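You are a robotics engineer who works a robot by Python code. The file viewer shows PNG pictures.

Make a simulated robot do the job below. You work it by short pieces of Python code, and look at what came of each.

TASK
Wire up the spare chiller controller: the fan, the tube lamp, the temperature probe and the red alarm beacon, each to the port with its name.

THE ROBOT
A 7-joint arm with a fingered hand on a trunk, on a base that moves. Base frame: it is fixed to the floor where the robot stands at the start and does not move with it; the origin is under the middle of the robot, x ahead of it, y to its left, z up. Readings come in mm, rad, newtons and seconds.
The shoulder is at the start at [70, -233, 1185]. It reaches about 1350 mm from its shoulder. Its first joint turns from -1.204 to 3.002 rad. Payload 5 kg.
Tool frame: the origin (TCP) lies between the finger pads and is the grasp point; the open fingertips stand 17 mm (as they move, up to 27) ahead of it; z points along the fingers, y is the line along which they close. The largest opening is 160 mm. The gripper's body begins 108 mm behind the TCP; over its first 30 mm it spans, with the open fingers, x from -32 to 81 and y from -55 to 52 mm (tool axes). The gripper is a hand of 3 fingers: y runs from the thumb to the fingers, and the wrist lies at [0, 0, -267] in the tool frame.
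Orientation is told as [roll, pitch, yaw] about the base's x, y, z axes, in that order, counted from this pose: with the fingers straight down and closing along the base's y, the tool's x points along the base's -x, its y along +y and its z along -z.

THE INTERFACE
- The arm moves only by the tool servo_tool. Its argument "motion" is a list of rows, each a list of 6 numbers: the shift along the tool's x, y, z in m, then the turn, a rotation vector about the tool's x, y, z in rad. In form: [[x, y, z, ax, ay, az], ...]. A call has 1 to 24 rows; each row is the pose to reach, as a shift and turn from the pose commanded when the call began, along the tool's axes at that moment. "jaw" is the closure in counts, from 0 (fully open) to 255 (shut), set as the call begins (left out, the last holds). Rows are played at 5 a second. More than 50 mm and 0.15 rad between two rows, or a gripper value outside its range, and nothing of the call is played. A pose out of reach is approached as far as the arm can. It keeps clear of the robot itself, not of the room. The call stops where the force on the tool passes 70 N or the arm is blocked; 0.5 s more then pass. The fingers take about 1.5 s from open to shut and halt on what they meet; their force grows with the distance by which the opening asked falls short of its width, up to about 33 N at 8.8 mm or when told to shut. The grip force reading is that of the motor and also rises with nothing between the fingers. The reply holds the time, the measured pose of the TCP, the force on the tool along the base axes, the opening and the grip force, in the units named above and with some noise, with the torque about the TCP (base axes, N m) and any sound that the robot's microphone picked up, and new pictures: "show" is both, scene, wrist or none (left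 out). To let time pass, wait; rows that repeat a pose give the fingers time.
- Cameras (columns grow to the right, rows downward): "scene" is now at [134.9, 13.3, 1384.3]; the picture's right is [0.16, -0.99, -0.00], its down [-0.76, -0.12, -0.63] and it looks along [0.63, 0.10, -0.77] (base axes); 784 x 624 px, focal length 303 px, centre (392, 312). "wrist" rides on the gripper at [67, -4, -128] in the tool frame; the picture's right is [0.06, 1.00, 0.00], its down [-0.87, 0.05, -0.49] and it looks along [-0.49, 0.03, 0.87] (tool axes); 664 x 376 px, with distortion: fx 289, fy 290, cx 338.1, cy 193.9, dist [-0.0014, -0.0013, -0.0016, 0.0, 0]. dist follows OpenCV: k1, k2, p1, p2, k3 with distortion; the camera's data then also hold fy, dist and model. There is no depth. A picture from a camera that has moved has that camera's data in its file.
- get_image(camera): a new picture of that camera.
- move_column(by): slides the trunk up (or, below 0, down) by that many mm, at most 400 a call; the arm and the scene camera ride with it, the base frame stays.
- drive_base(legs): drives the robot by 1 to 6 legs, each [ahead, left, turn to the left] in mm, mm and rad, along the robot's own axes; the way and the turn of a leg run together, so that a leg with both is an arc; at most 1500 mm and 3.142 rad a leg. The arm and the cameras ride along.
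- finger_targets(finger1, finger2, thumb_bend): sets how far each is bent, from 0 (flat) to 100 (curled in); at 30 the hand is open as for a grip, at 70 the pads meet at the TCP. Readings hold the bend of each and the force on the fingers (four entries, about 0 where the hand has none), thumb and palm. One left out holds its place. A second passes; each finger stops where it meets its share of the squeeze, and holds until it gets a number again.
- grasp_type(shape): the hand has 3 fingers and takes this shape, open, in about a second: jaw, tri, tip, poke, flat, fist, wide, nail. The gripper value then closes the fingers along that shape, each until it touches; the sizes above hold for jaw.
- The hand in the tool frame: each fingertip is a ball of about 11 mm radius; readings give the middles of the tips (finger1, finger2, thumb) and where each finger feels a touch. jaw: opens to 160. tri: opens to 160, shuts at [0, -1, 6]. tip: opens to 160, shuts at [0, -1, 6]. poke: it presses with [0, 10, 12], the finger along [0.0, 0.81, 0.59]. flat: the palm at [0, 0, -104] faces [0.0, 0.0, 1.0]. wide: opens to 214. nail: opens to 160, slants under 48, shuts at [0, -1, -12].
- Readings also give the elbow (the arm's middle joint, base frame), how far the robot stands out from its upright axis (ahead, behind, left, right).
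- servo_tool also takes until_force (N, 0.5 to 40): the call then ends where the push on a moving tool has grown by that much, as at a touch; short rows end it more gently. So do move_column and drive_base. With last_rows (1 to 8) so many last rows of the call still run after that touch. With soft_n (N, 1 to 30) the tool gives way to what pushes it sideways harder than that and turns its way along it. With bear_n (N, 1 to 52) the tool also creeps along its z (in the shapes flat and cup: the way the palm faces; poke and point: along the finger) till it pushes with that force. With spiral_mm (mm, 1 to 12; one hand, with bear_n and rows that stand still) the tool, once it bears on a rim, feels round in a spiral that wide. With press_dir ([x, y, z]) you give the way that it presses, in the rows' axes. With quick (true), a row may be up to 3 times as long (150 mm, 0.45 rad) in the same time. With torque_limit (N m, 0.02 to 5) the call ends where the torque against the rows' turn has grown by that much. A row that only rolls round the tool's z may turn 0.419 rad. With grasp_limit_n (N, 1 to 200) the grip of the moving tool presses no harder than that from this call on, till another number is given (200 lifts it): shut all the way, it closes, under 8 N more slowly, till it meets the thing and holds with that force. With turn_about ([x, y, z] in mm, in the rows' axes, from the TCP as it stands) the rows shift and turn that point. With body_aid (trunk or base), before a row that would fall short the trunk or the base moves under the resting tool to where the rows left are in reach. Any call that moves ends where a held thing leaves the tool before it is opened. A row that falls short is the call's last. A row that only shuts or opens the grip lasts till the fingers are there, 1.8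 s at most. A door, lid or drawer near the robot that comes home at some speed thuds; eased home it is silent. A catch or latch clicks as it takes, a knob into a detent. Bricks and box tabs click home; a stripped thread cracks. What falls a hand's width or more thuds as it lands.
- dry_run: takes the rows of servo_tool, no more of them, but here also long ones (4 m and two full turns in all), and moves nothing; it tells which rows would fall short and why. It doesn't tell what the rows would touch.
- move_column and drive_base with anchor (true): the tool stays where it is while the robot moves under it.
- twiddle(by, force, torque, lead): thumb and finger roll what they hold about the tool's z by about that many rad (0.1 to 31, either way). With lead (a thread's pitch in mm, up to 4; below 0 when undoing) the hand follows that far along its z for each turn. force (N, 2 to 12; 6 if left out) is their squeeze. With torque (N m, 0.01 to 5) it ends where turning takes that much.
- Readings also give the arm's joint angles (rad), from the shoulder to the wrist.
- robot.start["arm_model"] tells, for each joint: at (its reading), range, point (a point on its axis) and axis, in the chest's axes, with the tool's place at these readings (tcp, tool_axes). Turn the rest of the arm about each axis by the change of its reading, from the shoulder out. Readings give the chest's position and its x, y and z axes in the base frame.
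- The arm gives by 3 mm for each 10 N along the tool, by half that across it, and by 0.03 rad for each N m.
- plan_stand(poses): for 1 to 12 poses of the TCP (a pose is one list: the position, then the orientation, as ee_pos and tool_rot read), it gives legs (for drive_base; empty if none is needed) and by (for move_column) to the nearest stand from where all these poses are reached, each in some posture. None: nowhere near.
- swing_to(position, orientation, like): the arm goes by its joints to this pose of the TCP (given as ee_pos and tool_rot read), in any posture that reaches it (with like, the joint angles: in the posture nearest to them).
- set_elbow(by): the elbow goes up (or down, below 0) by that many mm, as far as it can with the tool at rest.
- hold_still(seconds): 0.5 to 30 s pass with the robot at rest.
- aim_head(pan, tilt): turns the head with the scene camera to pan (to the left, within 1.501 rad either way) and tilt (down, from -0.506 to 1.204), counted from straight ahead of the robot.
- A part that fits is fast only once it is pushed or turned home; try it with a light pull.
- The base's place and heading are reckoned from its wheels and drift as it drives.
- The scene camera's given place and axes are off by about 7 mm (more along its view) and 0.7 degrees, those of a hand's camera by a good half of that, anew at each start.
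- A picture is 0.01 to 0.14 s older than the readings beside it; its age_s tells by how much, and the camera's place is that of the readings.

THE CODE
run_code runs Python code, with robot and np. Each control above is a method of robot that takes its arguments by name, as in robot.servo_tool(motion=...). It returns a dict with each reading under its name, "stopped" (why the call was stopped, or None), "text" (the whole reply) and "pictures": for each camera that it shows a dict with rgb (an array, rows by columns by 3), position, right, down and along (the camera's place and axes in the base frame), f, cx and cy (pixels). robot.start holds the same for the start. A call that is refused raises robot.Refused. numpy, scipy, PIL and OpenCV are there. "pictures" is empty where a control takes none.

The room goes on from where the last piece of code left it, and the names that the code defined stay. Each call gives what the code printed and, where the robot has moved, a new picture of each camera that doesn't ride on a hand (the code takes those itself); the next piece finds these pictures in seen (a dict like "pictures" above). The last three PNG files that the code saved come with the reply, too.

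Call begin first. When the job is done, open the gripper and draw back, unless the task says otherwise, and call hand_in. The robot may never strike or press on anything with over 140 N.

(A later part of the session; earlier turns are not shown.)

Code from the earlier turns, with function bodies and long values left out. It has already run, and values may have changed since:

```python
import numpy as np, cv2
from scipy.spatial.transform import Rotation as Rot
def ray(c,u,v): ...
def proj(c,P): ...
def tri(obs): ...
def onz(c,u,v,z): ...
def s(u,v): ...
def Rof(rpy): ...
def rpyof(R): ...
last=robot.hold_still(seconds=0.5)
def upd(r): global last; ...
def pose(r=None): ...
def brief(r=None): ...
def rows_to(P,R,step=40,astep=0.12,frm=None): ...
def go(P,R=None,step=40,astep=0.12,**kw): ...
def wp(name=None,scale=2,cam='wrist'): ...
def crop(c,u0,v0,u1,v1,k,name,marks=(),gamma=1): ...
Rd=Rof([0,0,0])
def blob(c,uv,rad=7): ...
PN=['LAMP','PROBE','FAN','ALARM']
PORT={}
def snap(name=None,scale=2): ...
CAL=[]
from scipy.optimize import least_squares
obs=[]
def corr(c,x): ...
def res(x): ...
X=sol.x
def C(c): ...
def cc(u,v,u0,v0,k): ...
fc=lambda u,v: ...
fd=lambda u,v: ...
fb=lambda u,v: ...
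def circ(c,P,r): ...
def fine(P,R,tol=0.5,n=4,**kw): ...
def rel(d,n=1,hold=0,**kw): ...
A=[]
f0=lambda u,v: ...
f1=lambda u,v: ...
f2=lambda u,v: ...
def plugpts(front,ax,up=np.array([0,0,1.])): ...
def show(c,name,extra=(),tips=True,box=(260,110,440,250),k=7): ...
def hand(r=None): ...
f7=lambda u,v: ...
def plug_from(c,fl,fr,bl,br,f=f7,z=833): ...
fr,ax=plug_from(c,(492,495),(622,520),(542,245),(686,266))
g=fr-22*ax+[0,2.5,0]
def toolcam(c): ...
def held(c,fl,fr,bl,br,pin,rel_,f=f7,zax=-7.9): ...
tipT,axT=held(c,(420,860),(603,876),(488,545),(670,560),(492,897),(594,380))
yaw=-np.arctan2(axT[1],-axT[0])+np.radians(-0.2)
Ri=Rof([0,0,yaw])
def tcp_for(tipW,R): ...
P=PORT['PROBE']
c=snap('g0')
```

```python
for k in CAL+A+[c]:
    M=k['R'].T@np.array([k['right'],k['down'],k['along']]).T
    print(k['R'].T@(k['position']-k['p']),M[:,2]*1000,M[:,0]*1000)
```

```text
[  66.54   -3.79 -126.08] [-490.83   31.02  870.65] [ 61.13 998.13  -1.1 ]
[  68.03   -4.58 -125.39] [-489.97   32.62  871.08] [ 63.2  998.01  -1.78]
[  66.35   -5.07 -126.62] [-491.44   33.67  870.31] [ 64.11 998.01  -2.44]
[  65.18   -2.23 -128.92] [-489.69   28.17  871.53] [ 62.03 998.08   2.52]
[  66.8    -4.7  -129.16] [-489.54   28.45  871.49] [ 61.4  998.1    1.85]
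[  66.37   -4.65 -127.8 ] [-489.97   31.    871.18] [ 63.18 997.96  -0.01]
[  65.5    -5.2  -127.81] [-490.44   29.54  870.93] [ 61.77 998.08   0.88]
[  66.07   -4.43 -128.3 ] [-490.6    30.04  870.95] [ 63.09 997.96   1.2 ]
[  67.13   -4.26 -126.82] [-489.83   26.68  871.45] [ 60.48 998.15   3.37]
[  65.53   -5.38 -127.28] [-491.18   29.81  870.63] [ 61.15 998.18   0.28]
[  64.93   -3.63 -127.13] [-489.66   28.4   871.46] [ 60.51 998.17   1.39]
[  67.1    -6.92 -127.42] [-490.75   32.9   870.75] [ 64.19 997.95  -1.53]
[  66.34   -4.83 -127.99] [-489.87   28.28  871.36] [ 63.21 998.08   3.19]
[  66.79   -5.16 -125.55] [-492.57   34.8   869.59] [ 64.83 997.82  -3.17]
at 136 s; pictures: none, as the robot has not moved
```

```python
M0=np.array([[0.0622,0.998,0.0],[-0.8696,0.0539,-0.4908],[-0.4903,0.0305,0.871]]).T
U,_,Vt=np.linalg.svd(M0);M0=U@Vt;T0=np.array([66.3,-4.5,-127.5])
def fromtool(c):
    d=dict(c);d['position']=c['p']+c['R']@T0;d['right'],d['down'],d['along']=(c['R']@M0).T;return d
obs2=[o for o in obs if 'p' in o[0]]
for j,uv in ((0,(822,564)),(1,(638,539)),(2,(445,513))): obs2.append((c,j,blob(c,np.array(uv)/2,7)))
def mix(c,w):
    d=fromtool(c)
    for k in('position','right','down','along'): d[k]=w*d[k]+(1-w)*np.array(c[k])
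    return d
for w in (0,0.5,1,-0.5):
    oo=[(mix(k,w),j,uv) for k,j,uv in obs2]
    def res(x):
        r=[proj(corr(k,x[:6]),x[6+3*j:9+3*j])-uv for k,j,uv in oo]
        return np.concatenate(r+[x[:3]/4*0.5,x[3:6]/0.008*0.5])
    sol=least_squares(res,X,x_scale=[1,1,1,.003,.003,.003]+[1]*12);x=sol.x
    print(w,x[:3],x[3:6]*1000,x[6:].reshape(4,3)[[0,3]].ravel(),sol.fun[:-6].reshape(-1,2).std(0))
```

```text
0 [ -5.07   2.79 -10.4 ] [3.46 3.33 5.5 ] [724.29 123.38 865.72 723.39 -45.58 865.22] [0.77 1.  ]
0.5 [-3.56  1.68 -7.91] [1.28 2.24 8.55] [723.86 123.86 865.16 722.9  -43.98 864.01] [0.48 0.67]
1 [-2.    0.57 -5.6 ] [-0.88  0.97 11.68] [723.54 124.44 864.52 722.47 -42.47 862.75] [0.47 0.52]
-0.5 [ -6.55   3.9  -13.07] [5.67 4.23 2.53] [724.83 122.98 866.2  723.95 -47.27 866.39] [1.15 1.39]
at 136 s; pictures: none, as the robot has not moved
```

```python
oo=[(fromtool(k),j,uv) for k,j,uv in obs2]
def ports(y): return [np.array([y[0]+j*y[3],y[1]+j*y[4],y[2]]) for j in range(4)]
def res(x):
    PP=ports(x[6:]);r=[proj(corr(k,x[:6]),PP[j])-uv for k,j,uv in oo]
    return np.concatenate(r+[x[:3]/4*0.5,x[3:6]/0.008*0.5])
sol=least_squares(res,np.r_[np.zeros(6),724,124,864,0,-56],x_scale=[1,1,1,.003,.003,.003]+[1]*5);x=sol.x
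print(x[:3],x[3:6]*1000,x[6:],sol.fun[:-6].reshape(-1,2).std(0))
CX=x[:6].copy()
for n,P in zip(PN,ports(x[6:])): PORT[n]=P
def C(c): return corr(fromtool(c),CX)
f7b=lambda u,v:cc(u,v,260,150,7)
tipT,axT=held(c,(424,582),(603,597),(492,265),(672,280),(493,617),(594,100),f=f7b)
# pin from body geometry
show(c,'c1',[PORT['PROBE'],PORT['LAMP']]+plugpts(c['p']+c['R']@(tipT-10*axT),c['R']@axT),tips=True,box=(260,150,440,290))
print(c['p']+c['R']@tipT,c['R']@axT)
```

```text
[-1.77  0.56 -5.54] [-1.11 -0.52  9.38] [723.94 124.43 863.95  -0.8  -55.6 ] [0.52 0.56]
front [-21.64  -3.69 -14.4 ] L 26.567830884473526 W 13.093264001333273 yaw -7.285310506083208 -6.569055359836268 pinball [-29.31  -5.03  -7.9 ] rel [14.3  -0.01 -7.9 ] 43.89524641543139
[701.45  71.88 864.86] [ 1.   -0.01 -0.01]
at 136 s; pictures: c1.png
```

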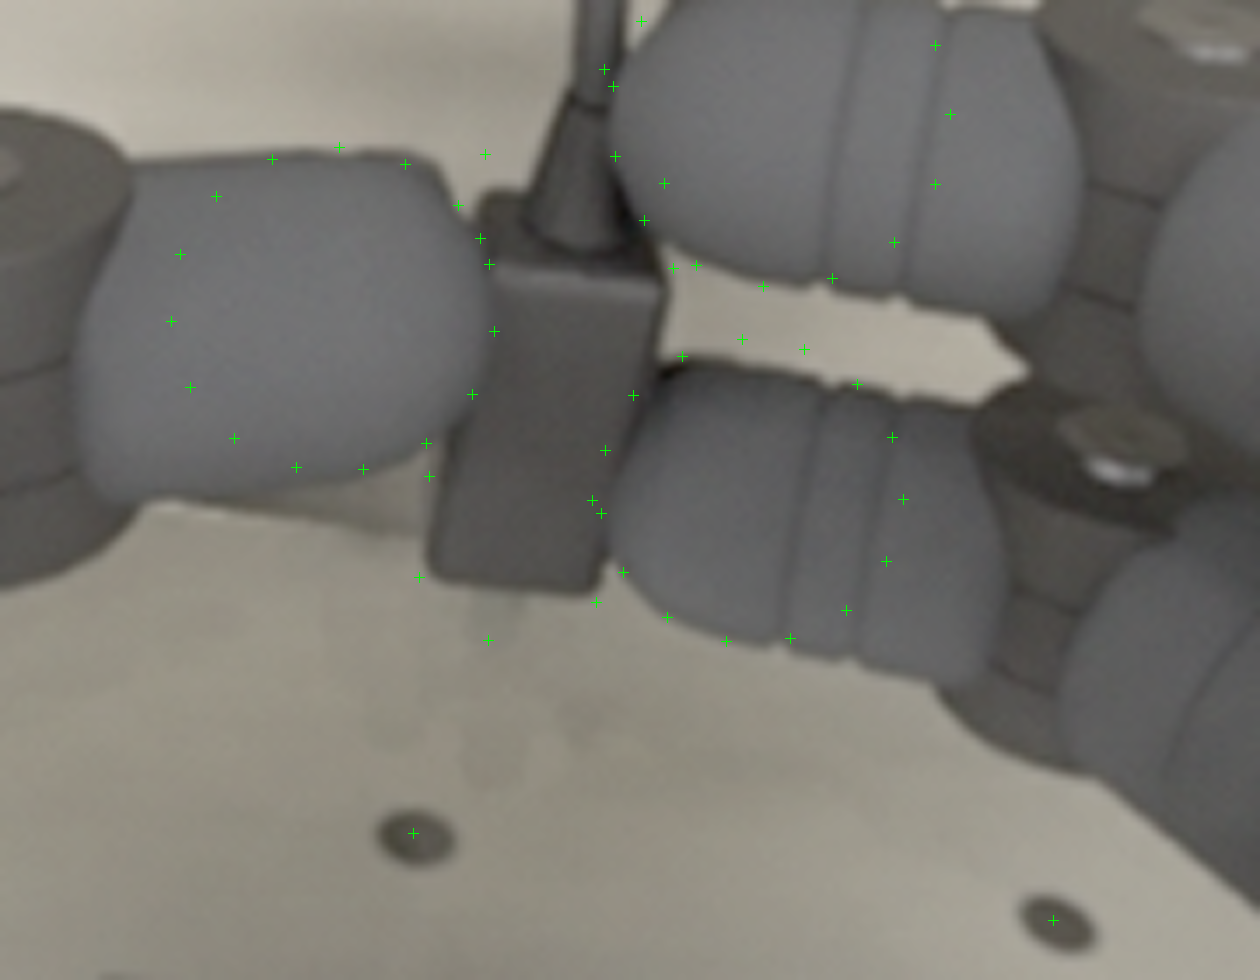

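```python
NRM=np.array([55.6,-0.8,0]);NRM/=np.linalg.norm(NRM);LAT=np.array([-NRM[1],NRM[0],0])
def portnow(c,n,rad=8):
    cm=C(c);uv=blob(c,proj(cm,PORT[n]),rad);o,d=ray(cm,*uv)
    return o+d*((PORT[n]-o)@NRM)/(d@NRM)
def err(c,P):
    e=c['p']+c['R']@tipT-P;return np.array([e@NRM,e@LAT,e[2]])
def nudge(d,R=None,hold=1,**kw):
    p,Rc=pose();rv=np.zeros(3) if R is None else Rot.from_matrix(Rc.T@R).as_rotvec()
    row=list(Rc.T@np.array(d,float)/1000)+list(rv)
    return upd(robot.servo_tool(motion=[row]*(1+hold),**kw))
def W(e): return e[0]*NRM+e[1]*LAT+np.array([0,0,e[2]])
yaw=-np.arctan2(axT[1],-axT[0])+np.arctan2(NRM[1],NRM[0])
Ri=Rof([0,-0.02,yaw])
Pn=portnow(c,'PROBE');print(Pn,err(c,Pn))
go(tcp_for(Pn-10*NRM,Ri),Ri)
for i in range(5):
    c=snap();Pn=portnow(c,'PROBE');e=err(c,Pn);print(Pn,e,last['ee_pos'],last['tool_rot'])
    if abs(e[1])<0.4 and abs(e[2])<0.5 and e[0]>-7.5: break
    nudge(W(np.array([-6,0,0])-e)*0.7)
show(c,'c1',[Pn,c['p']+c['R']@tipT],tips=False,box=(260,150,440,290))
```

```text
[723.14  68.96 864.54] [-21.72   2.62   0.32]
t 140.3 pos [681.8, 71.3, 854.5] rot [0.002, -0.021, 0.102] F [1.1, 0.6, -0.7] T [-0.05, -0.05, 0.02] w 6.5 gf 9.9 stop None
[723.12  67.9  863.74] [-10.51  -1.25   0.31] [680.8, 68.9, 855.5] [0.002, -0.021, 0.102]
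[723.12  68.15 862.47] [-6.93  0.16  0.78] [684.4, 70.5, 854.7] [0.002, -0.021, 0.102]
[723.12  67.79 865.05] [-4.83  0.44 -2.  ] [686.5, 70.4, 854.5] [0.002, -0.021, 0.102]
[723.14  68.95 864.22] [-6.04  0.17 -0.27] [685.3, 71.3, 855.4] [0.002, -0.021, 0.102]
at 146 s; pictures: scene, c1.png
```

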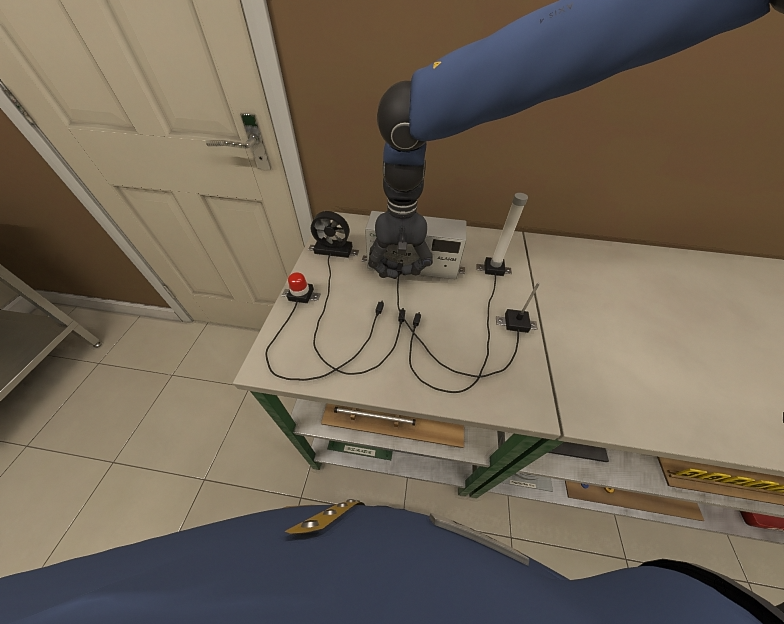

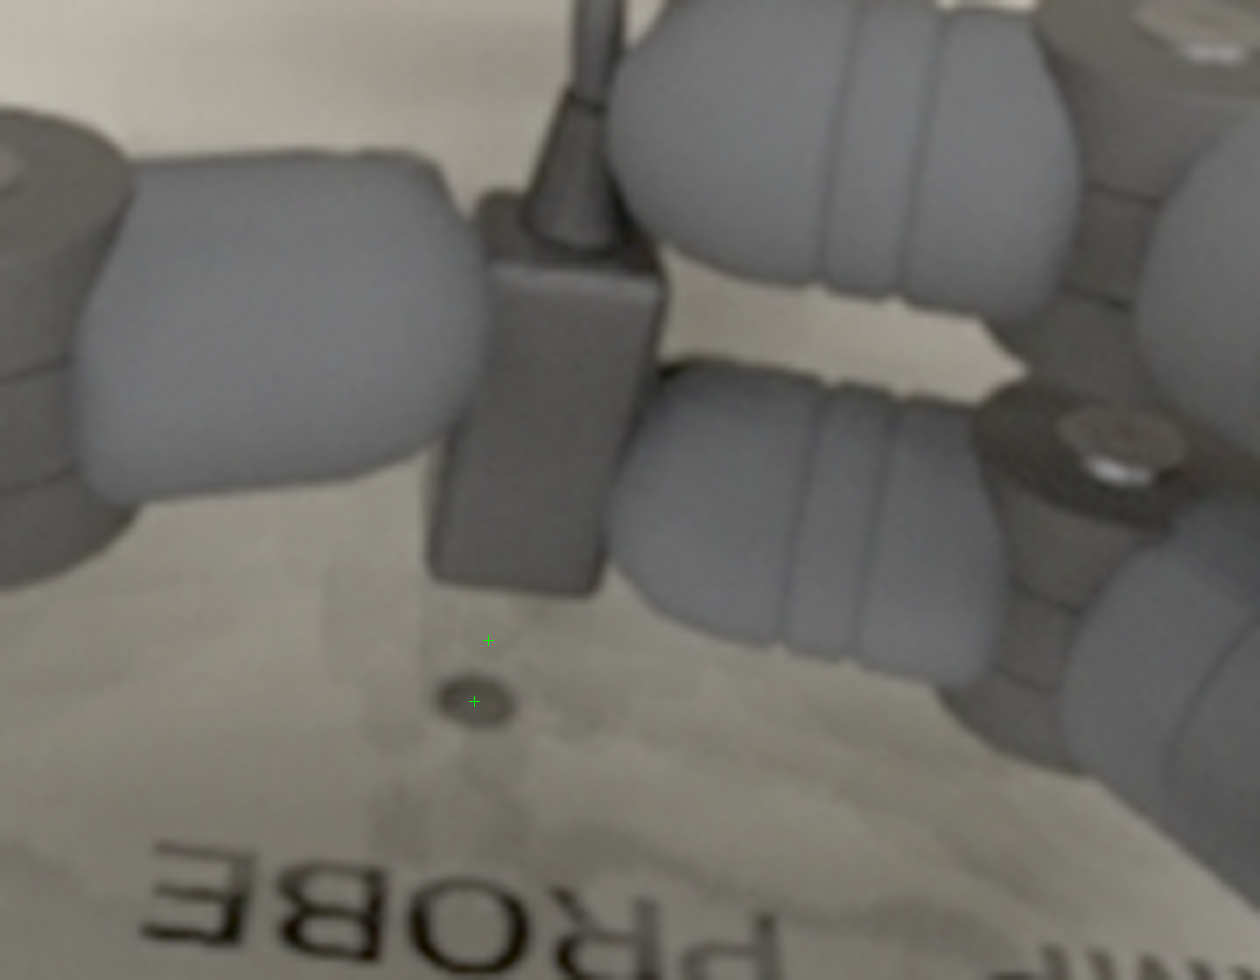

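```python
rel(14*NRM,n=14,until_force=3); hand()
c=snap();hand();print(err(c,PORT['PROBE']))
show(c,'c1',[PORT['PROBE'],c['p']+c['R']@tipT],tips=False,box=(260,150,440,290))
```

```text
t 151.6 pos [692.8, 71.6, 855.0] rot [0.001, -0.023, 0.102] F [1.0, -0.6, 0.7] T [0.0, 0.04, -0.03] w 6.6 gf 10.6 stop stopped in row 11: the force on the tool changed by as much as was asked; the commanded pose now lies on the row's line, as far along as the tool got
bend: [74.0, 73.0, 58.0]
finger forces: [2.9, 4.5, 0.0, 0.0, 8.5, 0.1]
fingertips: [[15.3, 11.9, -11.7], [-14.6, 13.2, -10.7], [0.1, -16.9, -12.7]]
touch: [[13.9, 3.8, -7.8], [-14.6, 4.8, -12.2], [-3.4, -8.0, -10.4]]
mean force: [0.56, -0.68, -0.05]
bend: [74.0, 73.0, 58.0]
finger forces: [3.0, 4.6, 0.0, 0.1, 8.3, 0.0]
fingertips: [[15.3, 11.9, -11.7], [-14.6, 13.2, -10.7], [0.1, -16.9, -12.7]]
touch: [[14.0, 3.5, -8.5], [-14.3, 5.2, -11.8], [-2.7, -8.1, -10.0]]
[ 1.46  0.73 -0.34]
at 152 s; pictures: scene, c1.png
```

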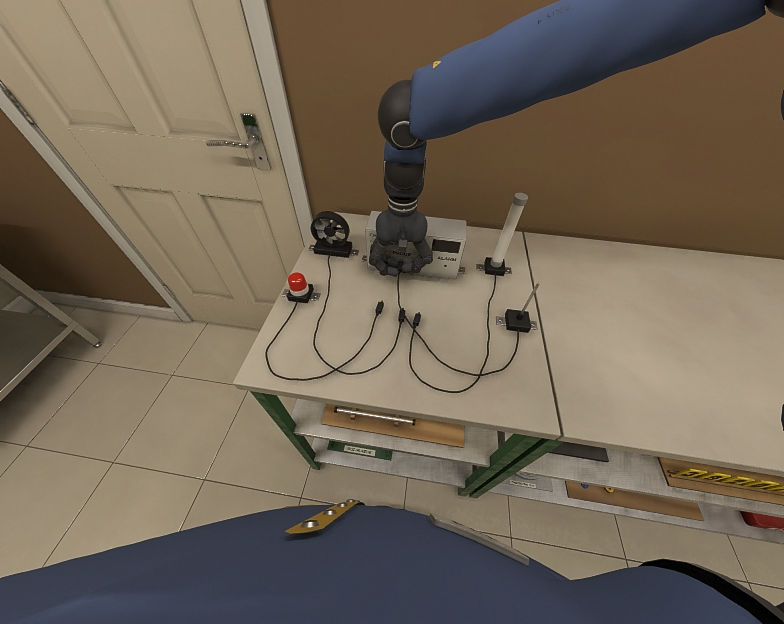

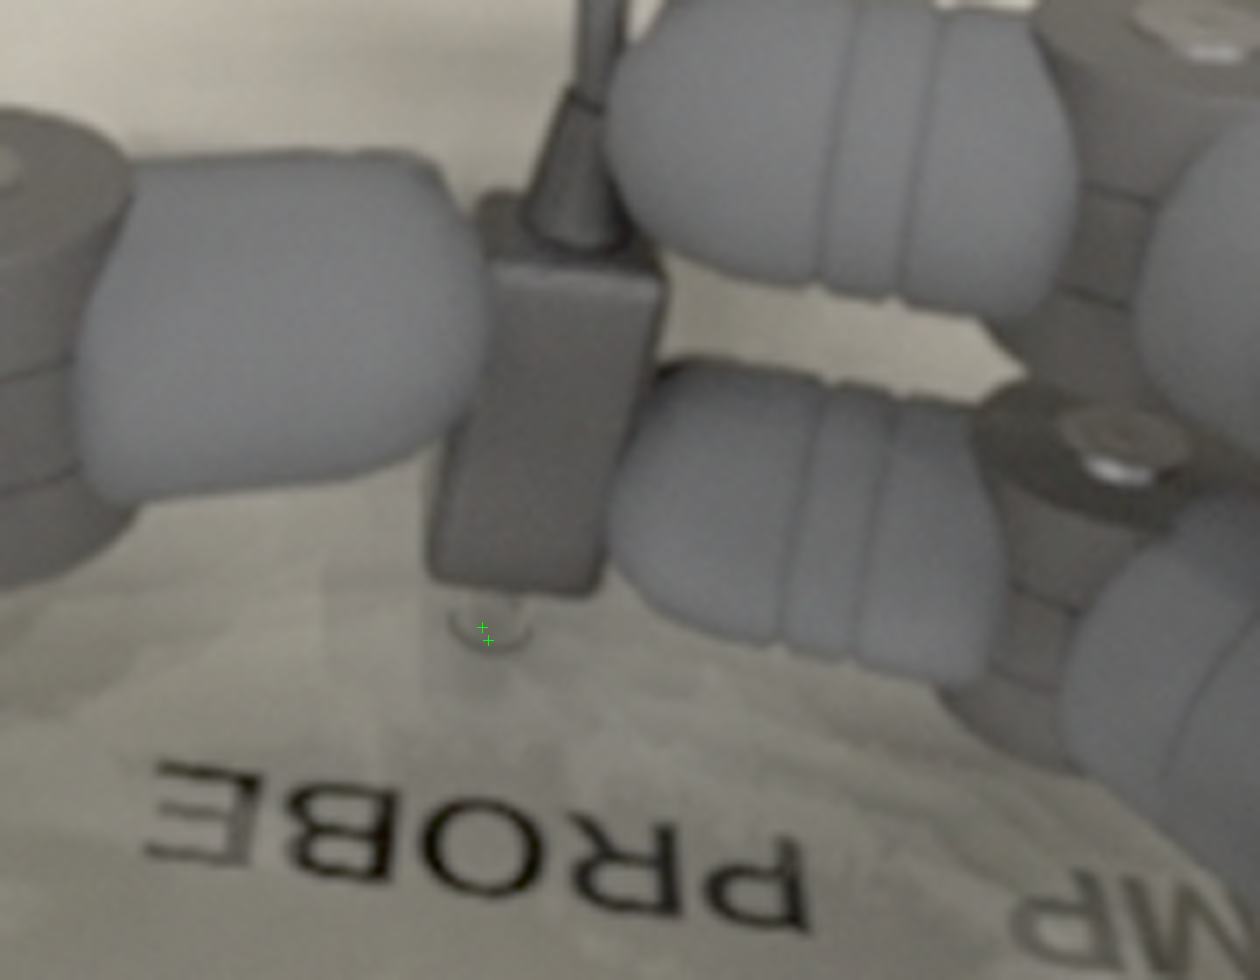

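```python
def step(d,**kw):
    r=nudge(W(d),hold=2,**kw)
    F=np.array(r.get('mean force',r['wrist_force']))
    e=np.array(r['ee_pos'])+Rof(r['tool_rot'])@tipT-PORT[CUR]
    snd=[l for l in r['text'].split('\n') if 'sound' in l or 'click' in l or 'heard' in l]
    print('depth %.1f lat %.1f z %.1f'%(e@NRM,e@LAT,e[2]),'F',F,'T',r['torque'],'ff',r['finger forces'],r['grip_width'],r['stopped'] or '',snd)
    return F
CUR='PROBE'
for i in range(7):
    F=step([1,0,0])
    if np.linalg.norm(F)>6: break
c=snap();hand()
show(c,'c1',[PORT['PROBE'],c['p']+c['R']@tipT],tips=False,box=(260,150,440,290))
```

```text
depth 1.7 lat 0.6 z -0.1 F [-2.03 -0.75 -0.49] T [0.01, -0.02, -0.05] ff [3.0, 4.4, 0.0, 0.0, 8.4, 0.0] 6.5  []
depth 3.1 lat -0.0 z -0.5 F [-4.8  -0.58 -0.24] T [0.01, -0.05, -0.02] ff [3.1, 4.3, 0.0, 0.1, 8.9, 0.0] 6.5  []
depth 4.0 lat -0.9 z -0.9 F [-6.28 -0.25 -0.42] T [0.0, -0.06, -0.05] ff [3.3, 4.6, 0.0, 0.0, 8.2, 0.0] 6.5  []
mean force: [-6.21, -0.16, -0.36]
bend: [74.0, 73.0, 58.0]
finger forces: [3.2, 4.6, 0.0, 0.0, 8.2, 0.0]
fingertips: [[15.3, 11.9, -11.7], [-14.6, 13.2, -10.7], [0.1, -16.9, -12.7]]
touch: [[15.3, 4.3, -8.7], [-13.9, 5.5, -13.0], [-2.3, -7.4, -10.4]]
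at 155 s; pictures: scene, c1.png
```

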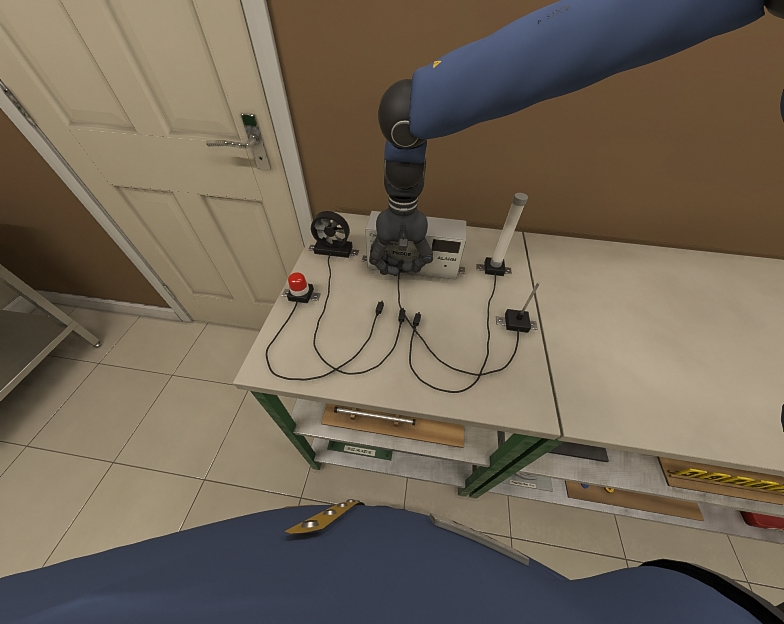

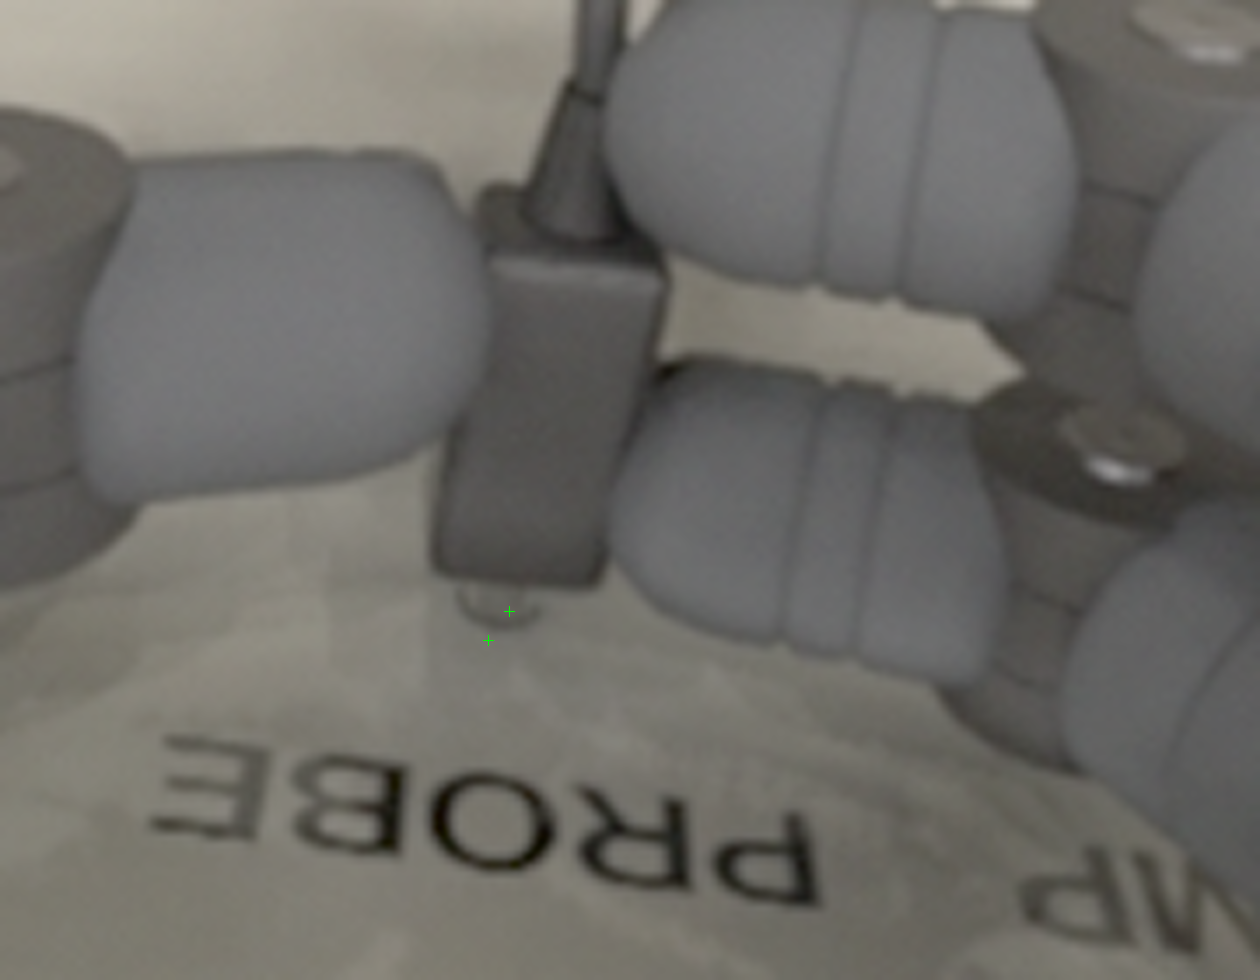

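```python
step([0,0,0],jaw=255,grasp_limit_n=18)
for i in range(8):
    F=step([1,0,0])
    if np.linalg.norm(F)>13: break
c=snap();hand()
show(c,'c1',[PORT['PROBE'],c['p']+c['R']@tipT],tips=False,box=(260,150,440,290))
```

```text
depth 4.1 lat -1.3 z -1.0 F [-5.77 -0.99 -0.23] T [0.0, -0.04, -0.01] ff [6.0, 8.3, 0.0, 0.1, 16.2, 0.0] 5.9  []
depth 4.1 lat -1.1 z -1.1 F [-6.89 -1.39  0.53] T [-0.02, -0.07, -0.03] ff [5.9, 8.6, 0.0, 0.1, 16.4, 0.1] 5.9  []
depth 4.7 lat -0.3 z 1.2 F [-7.8  -1.57 -1.08] T [0.04, -0.05, -0.06] ff [6.1, 8.2, 0.0, 0.1, 16.8, 0.1] 5.8  []
depth 5.1 lat -1.0 z -0.1 F [-10.79  -0.6    0.7 ] T [0.01, -0.12, -0.02] ff [6.0, 9.3, 0.1, 0.0, 16.6, 0.0] 5.7  []
depth 5.1 lat -1.1 z -0.1 F [-10.82  -0.88   0.76] T [0.02, -0.12, -0.03] ff [6.0, 9.3, 0.0, 0.0, 16.6, 0.0] 5.7  []
depth 5.6 lat -1.1 z -0.3 F [-11.92  -1.58   0.27] T [0.01, -0.12, -0.07] ff [6.2, 9.3, 0.0, 0.1, 16.7, 0.0] 5.7  []
depth 7.0 lat -0.0 z 0.4 F [-9.97 -2.37  0.29] T [-0.03, -0.07, -0.05] ff [6.3, 8.4, 0.0, 0.1, 17.4, 0.0] 5.5  []
depth 7.2 lat 0.2 z 0.3 F [-11.16  -2.78   1.23] T [0.05, -0.09, -0.08] ff [6.3, 8.5, 0.1, 0.0, 18.4, 0.0] 5.6  []
depth 8.5 lat -0.2 z -1.5 F [-10.57  -1.67   1.53] T [0.02, -0.1, -0.03] ff [6.2, 9.6, 0.0, 0.0, 17.2, 0.0] 5.6  ['heard: snap']
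mean force: [-10.05, -0.74, 1.94]
bend: [74.0, 73.0, 59.0]
finger forces: [6.1, 9.7, 0.1, 0.0, 17.0, 0.0]
fingertips: [[15.2, 10.9, -12.4], [-15.1, 13.6, -11.2], [0.1, -16.9, -12.7]]
touch: [[14.5, 3.3, -8.5], [-14.8, 5.4, -11.9], [-3.5, -7.8, -9.9]]
at 162 s; pictures: scene, c1.png
```

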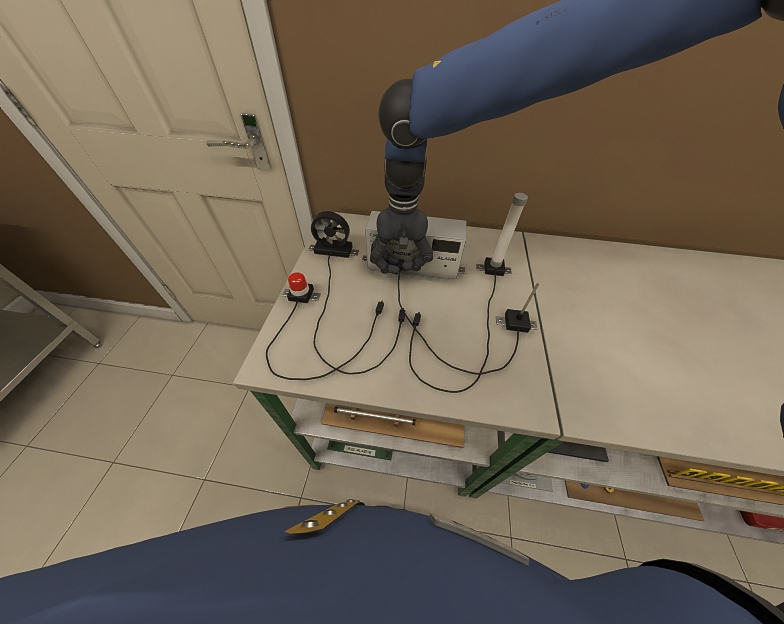

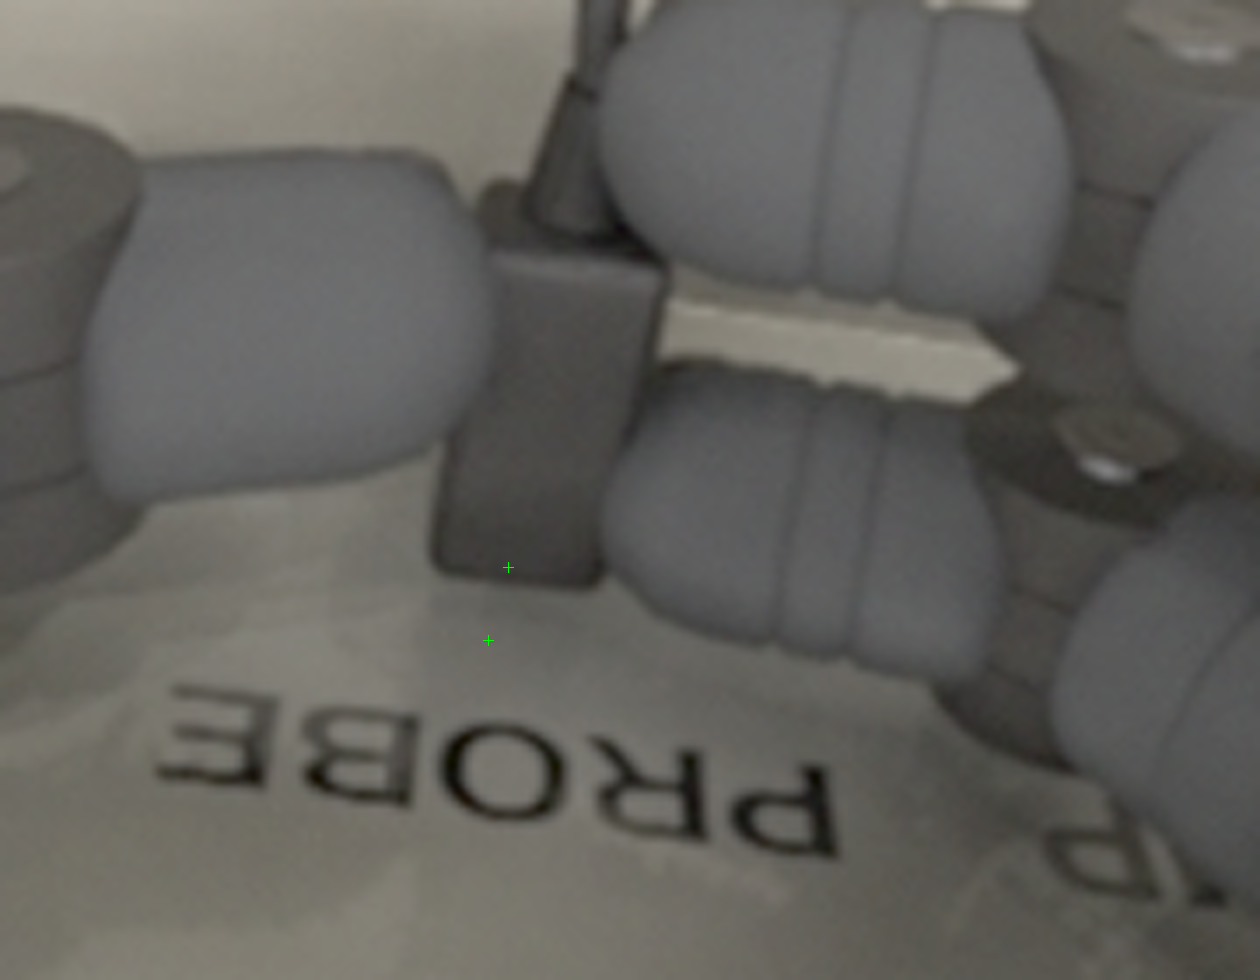

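```python
for i in range(5):
    F=step([0.8,0,0]); hand()
    if np.linalg.norm(F)>16: break
c=snap();hand()
show(c,'c1',[PORT['PROBE'],c['p']+c['R']@tipT],tips=False,box=(260,150,440,290))
```

```text
depth 8.8 lat -0.1 z -1.5 F [-11.45  -2.58   2.09] T [0.02, -0.14, -0.02] ff [6.1, 9.6, 0.0, 0.2, 18.0, 0.1] 5.6  []
mean force: [-11.45, -2.58, 2.09]
bend: [74.0, 73.0, 59.0]
finger forces: [6.1, 9.6, 0.0, 0.2, 18.0, 0.1]
fingertips: [[15.2, 10.9, -12.4], [-15.1, 13.6, -11.2], [0.1, -16.9, -12.7]]
touch: [[14.8, 3.2, -8.5], [-15.5, 4.9, -12.6], [-2.7, -8.4, -10.6]]
depth 9.3 lat -1.0 z 0.8 F [-14.29  -2.09   1.09] T [0.03, -0.08, 0.01] ff [6.4, 10.4, 0.0, 0.1, 17.6, 0.1] 5.5  []
mean force: [-14.29, -2.09, 1.09]
bend: [74.0, 73.0, 59.0]
finger forces: [6.4, 10.4, 0.0, 0.1, 17.6, 0.1]
fingertips: [[15.2, 10.9, -12.4], [-14.4, 13.0, -10.9], [0.1, -16.9, -12.7]]
touch: [[13.9, 3.7, -8.8], [-16.2, 6.3, -11.8], [-3.3, -8.3, -10.3]]
depth 9.4 lat -1.0 z 0.8 F [-15.85  -1.58   2.42] T [-0.01, -0.14, -0.01] ff [6.7, 10.9, 0.0, 0.0, 17.4, 0.0] 5.5  []
mean force: [-15.85, -1.58, 2.42]
bend: [74.0, 73.0, 59.0]
finger forces: [6.7, 10.9, 0.0, 0.0, 17.4, 0.0]
fingertips: [[15.2, 10.9, -12.4], [-14.4, 13.0, -10.9], [0.1, -16.9, -12.7]]
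touch: [[14.7, 3.1, -8.3], [-15.9, 5.7, -12.3], [-2.0, -8.1, -9.9]]
mean force: [-16.19, -1.0, 2.27]
bend: [74.0, 73.0, 59.0]
finger forces: [6.6, 10.9, 0.0, 0.0, 17.3, 0.0]
fingertips: [[15.2, 10.9, -12.4], [-14.4, 13.0, -10.9], [0.1, -16.9, -12.7]]
touch: [[15.2, 3.4, -8.9], [-15.5, 6.2, -12.7], [-1.6, -8.2, -10.4]]
at 164 s; pictures: scene, c1.png
```

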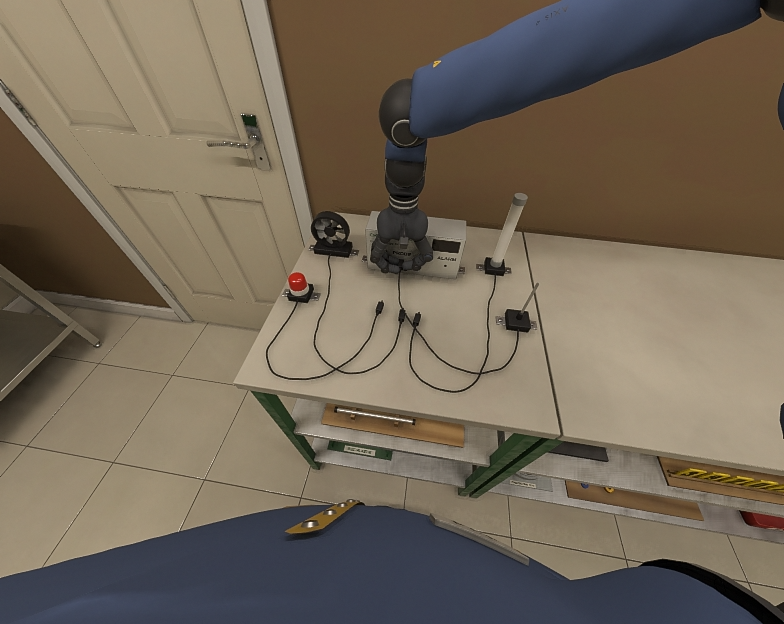

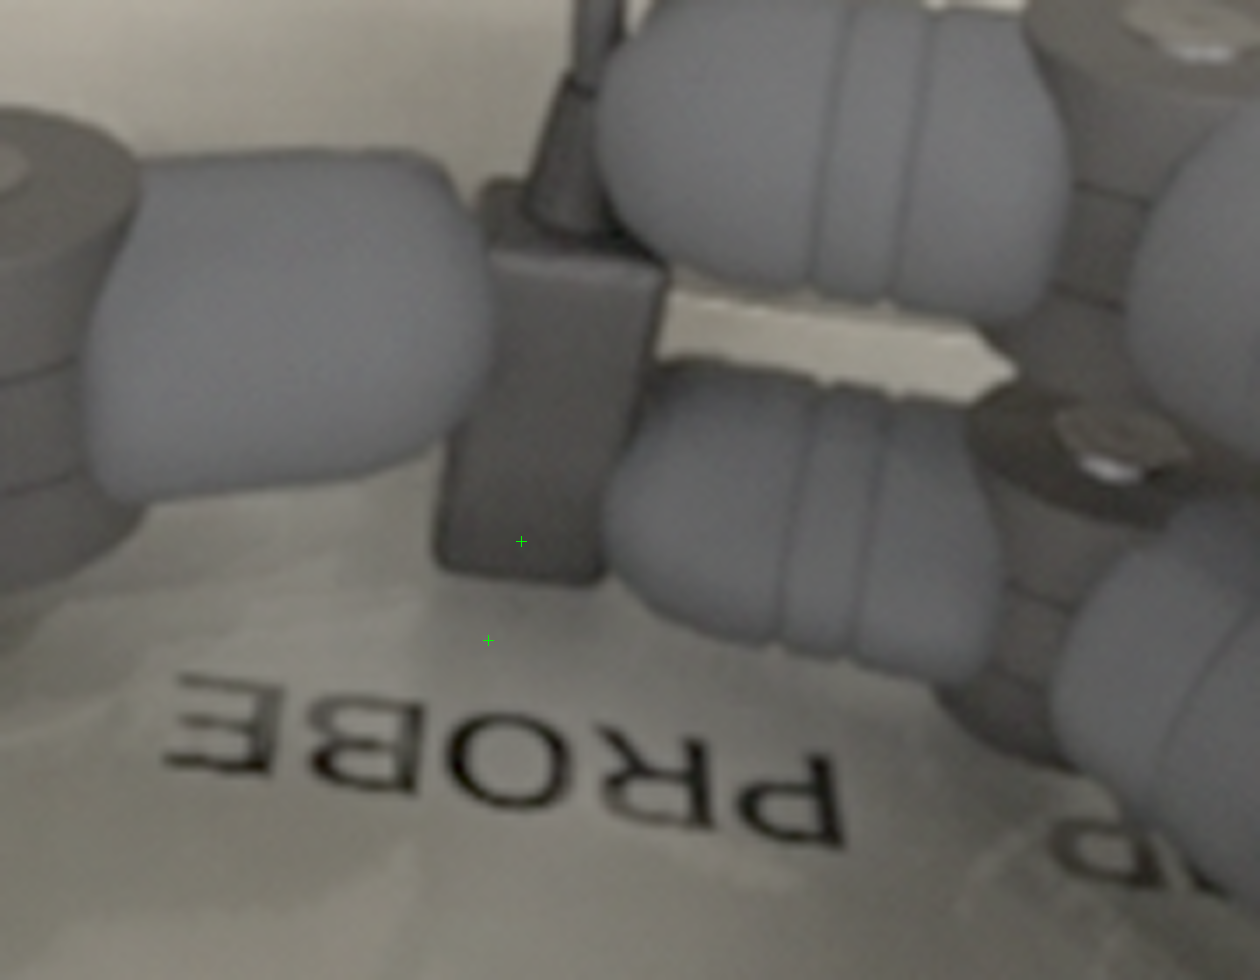

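```python
for i in range(10):
    F=step([-1,0,0])
    if F[0]>2.0: break
F=step([0.7,0,0])
step([0,0,0],jaw=255,grasp_limit_n=4)
upd(robot.servo_tool(motion=[[0]*6]*4,jaw=218)); brief(); hand()
rel([-8,0,0],n=2); rel([-5,0,35],n=4)
c=snap('g0')
```

```text
depth 9.4 lat -0.9 z 0.6 F [-16.14  -3.34   4.08] T [-0.01, -0.14, 0.02] ff [6.8, 10.8, 0.1, 0.1, 19.3, 0.1] 5.7  []
depth 9.4 lat -1.0 z 0.7 F [-13.91  -1.21   2.69] T [-0.01, -0.11, 0.0] ff [7.0, 10.9, 0.0, 0.0, 17.5, 0.0] 5.7  []
depth 9.2 lat -0.9 z 0.8 F [-9.73 -1.76  2.52] T [0.0, -0.05, 0.01] ff [6.6, 10.5, 0.0, 0.0, 18.0, 0.0] 5.7  []
depth 9.1 lat -1.0 z 0.8 F [-6.16 -2.29  3.15] T [0.02, -0.04, 0.03] ff [6.3, 10.1, 0.0, 0.1, 17.7, 0.1] 5.7  []
depth 8.9 lat -0.8 z 0.8 F [-3.01 -2.89  1.55] T [0.03, -0.02, -0.07] ff [6.1, 9.5, 0.1, 0.0, 18.5, 0.1] 5.6  []
depth 9.0 lat -0.9 z -0.7 F [ 0.65 -2.9   1.15] T [0.03, 0.03, -0.02] ff [6.0, 9.1, 0.1, 0.0, 18.4, 0.1] 5.6  []
depth 8.8 lat -0.9 z -0.7 F [ 4.43 -2.86  0.61] T [0.04, 0.06, -0.06] ff [5.9, 9.1, 0.0, 0.1, 17.9, 0.1] 5.5  []
depth 8.8 lat -1.1 z -0.7 F [ 1.96 -0.97  0.29] T [0.02, 0.06, -0.03] ff [5.9, 9.5, 0.1, 0.1, 17.0, 0.1] 5.5  []
depth 8.7 lat -0.9 z -0.4 F [ 1.65 -0.56  0.83] T [-0.02, 0.05, 0.03] ff [2.5, 5.1, 0.0, 0.1, 7.4, 0.1] 5.7  []
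t 172.3 pos [699.9, 69.9, 854.6] rot [0.001, -0.02, 0.101] F [0.0, 0.2, -0.2] T [0.0, 0.0, 0.01] w 22.6 gf 0.1 stop None
mean force: [0.23, 0.07, 0.19]
bend: [70.0, 70.0, 54.0]
finger forces: [0.1, 0.1, 0.1, 0.0, 0.0, 0.0]
fingertips: [[14.9, 22.3, -11.1], [-15.3, 22.8, -11.4], [0.2, -23.8, -12.8]]
t 173.1 pos [692.6, 69.9, 854.9] rot [0.003, -0.023, 0.102] F [-0.5, 0.6, 0.2] T [-0.01, -0.05, 0.04] w 22.6 gf 0.1 stop None
t 174.3 pos [687.0, 69.9, 891.1] rot [0.003, -0.023, 0.102] F [-0.2, 0.0, -0.2] T [0.04, 0.01, 0.01] w 22.6 gf 0.0 stop None
at 175 s; pictures: scene, g0.png
```

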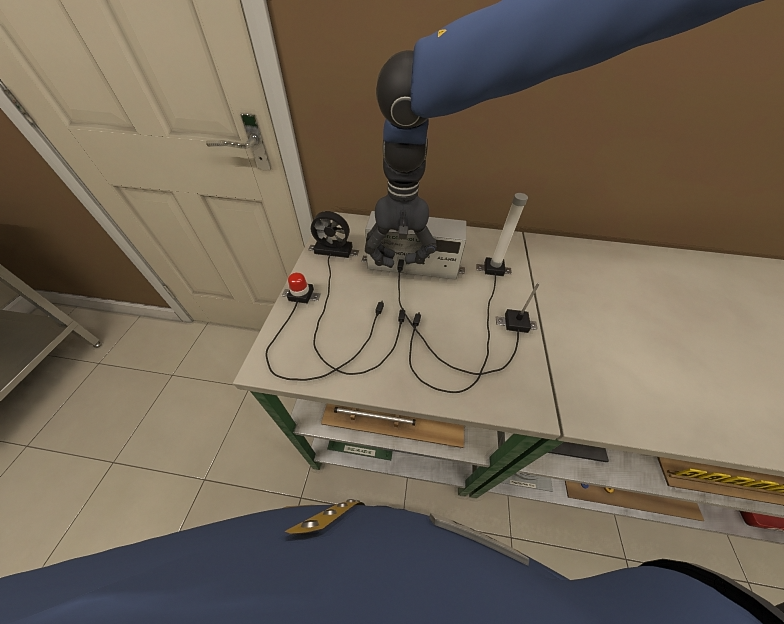

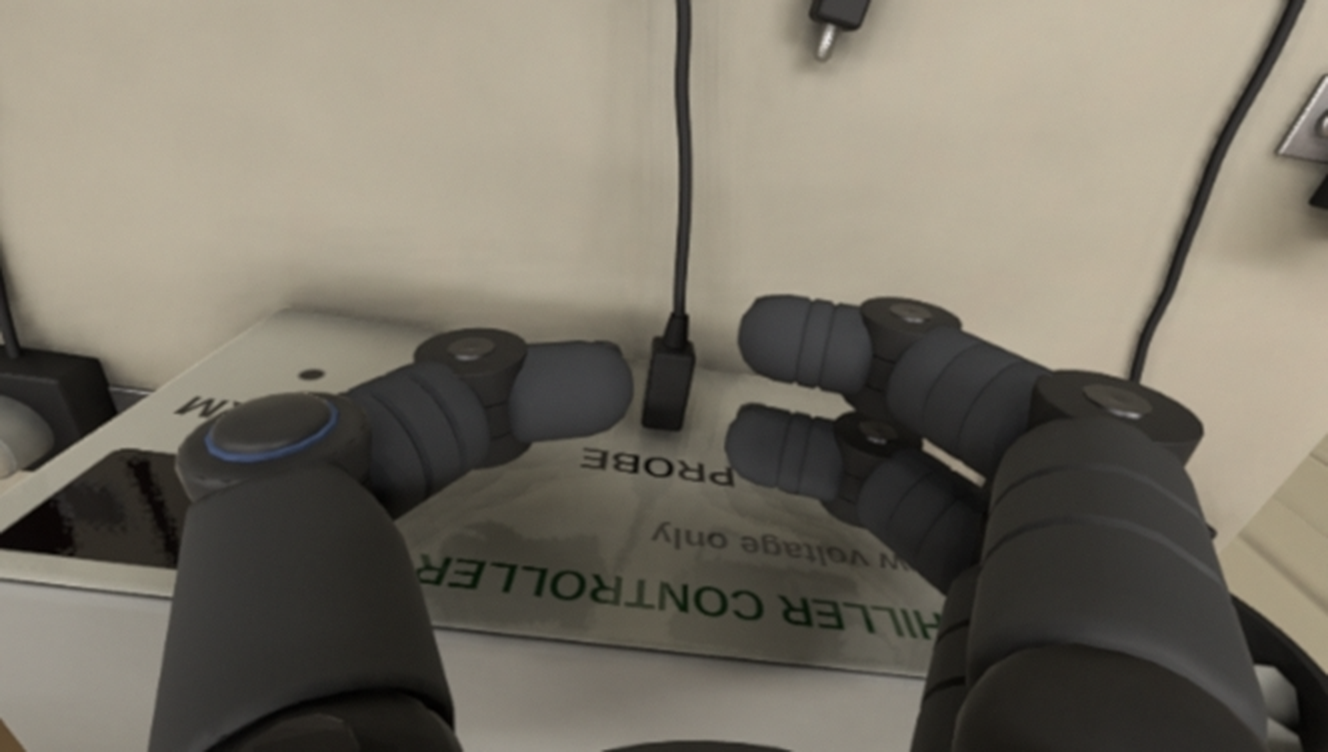

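```python
go([680,68,990],Rd); go([783,68,985],Rd)
c=snap('g0');u,v=proj(C(c),PORT['PROBE']).astype(int);print(u,v,C(c)['position'])
crop(c,u-50,max(0,v-50),u+50,v+30,10,'c1',[proj(C(c),PORT['PROBE']+[0,12,6.5])],gamma=.7)
go([680,68,990],Rd); go([590,40,900],Rd,jaw=150)
c=snap('g1')
```

```text
t 175.9 pos [679.4, 70.3, 989.4] rot [0.002, -0.006, -0.001] F [0.4, -0.1, -0.3] T [-0.03, 0.0, 0.01] w 22.7 gf 0.0 stop None
t 176.9 pos [782.6, 65.6, 986.0] rot [0.001, 0.004, 0.001] F [-0.1, 0.8, -0.9] T [-0.03, -0.02, 0.02] w 22.7 gf 0.0 stop None
348 44 [ 713.88   59.96 1118.42]
t 178.5 pos [681.2, 67.9, 989.9] rot [-0.002, -0.002, 0.001] F [0.3, -1.2, 0.2] T [-0.01, -0.02, 0.01] w 22.7 gf 0.1 stop None
t 179.8 pos [590.2, 38.8, 897.2] rot [0.0, -0.002, 0.001] F [0.0, -0.3, -0.8] T [0.01, 0.01, 0.03] w 65.7 gf 0.0 stop None
at 180 s; pictures: scene, g0.png, c1.png, g1.png
```

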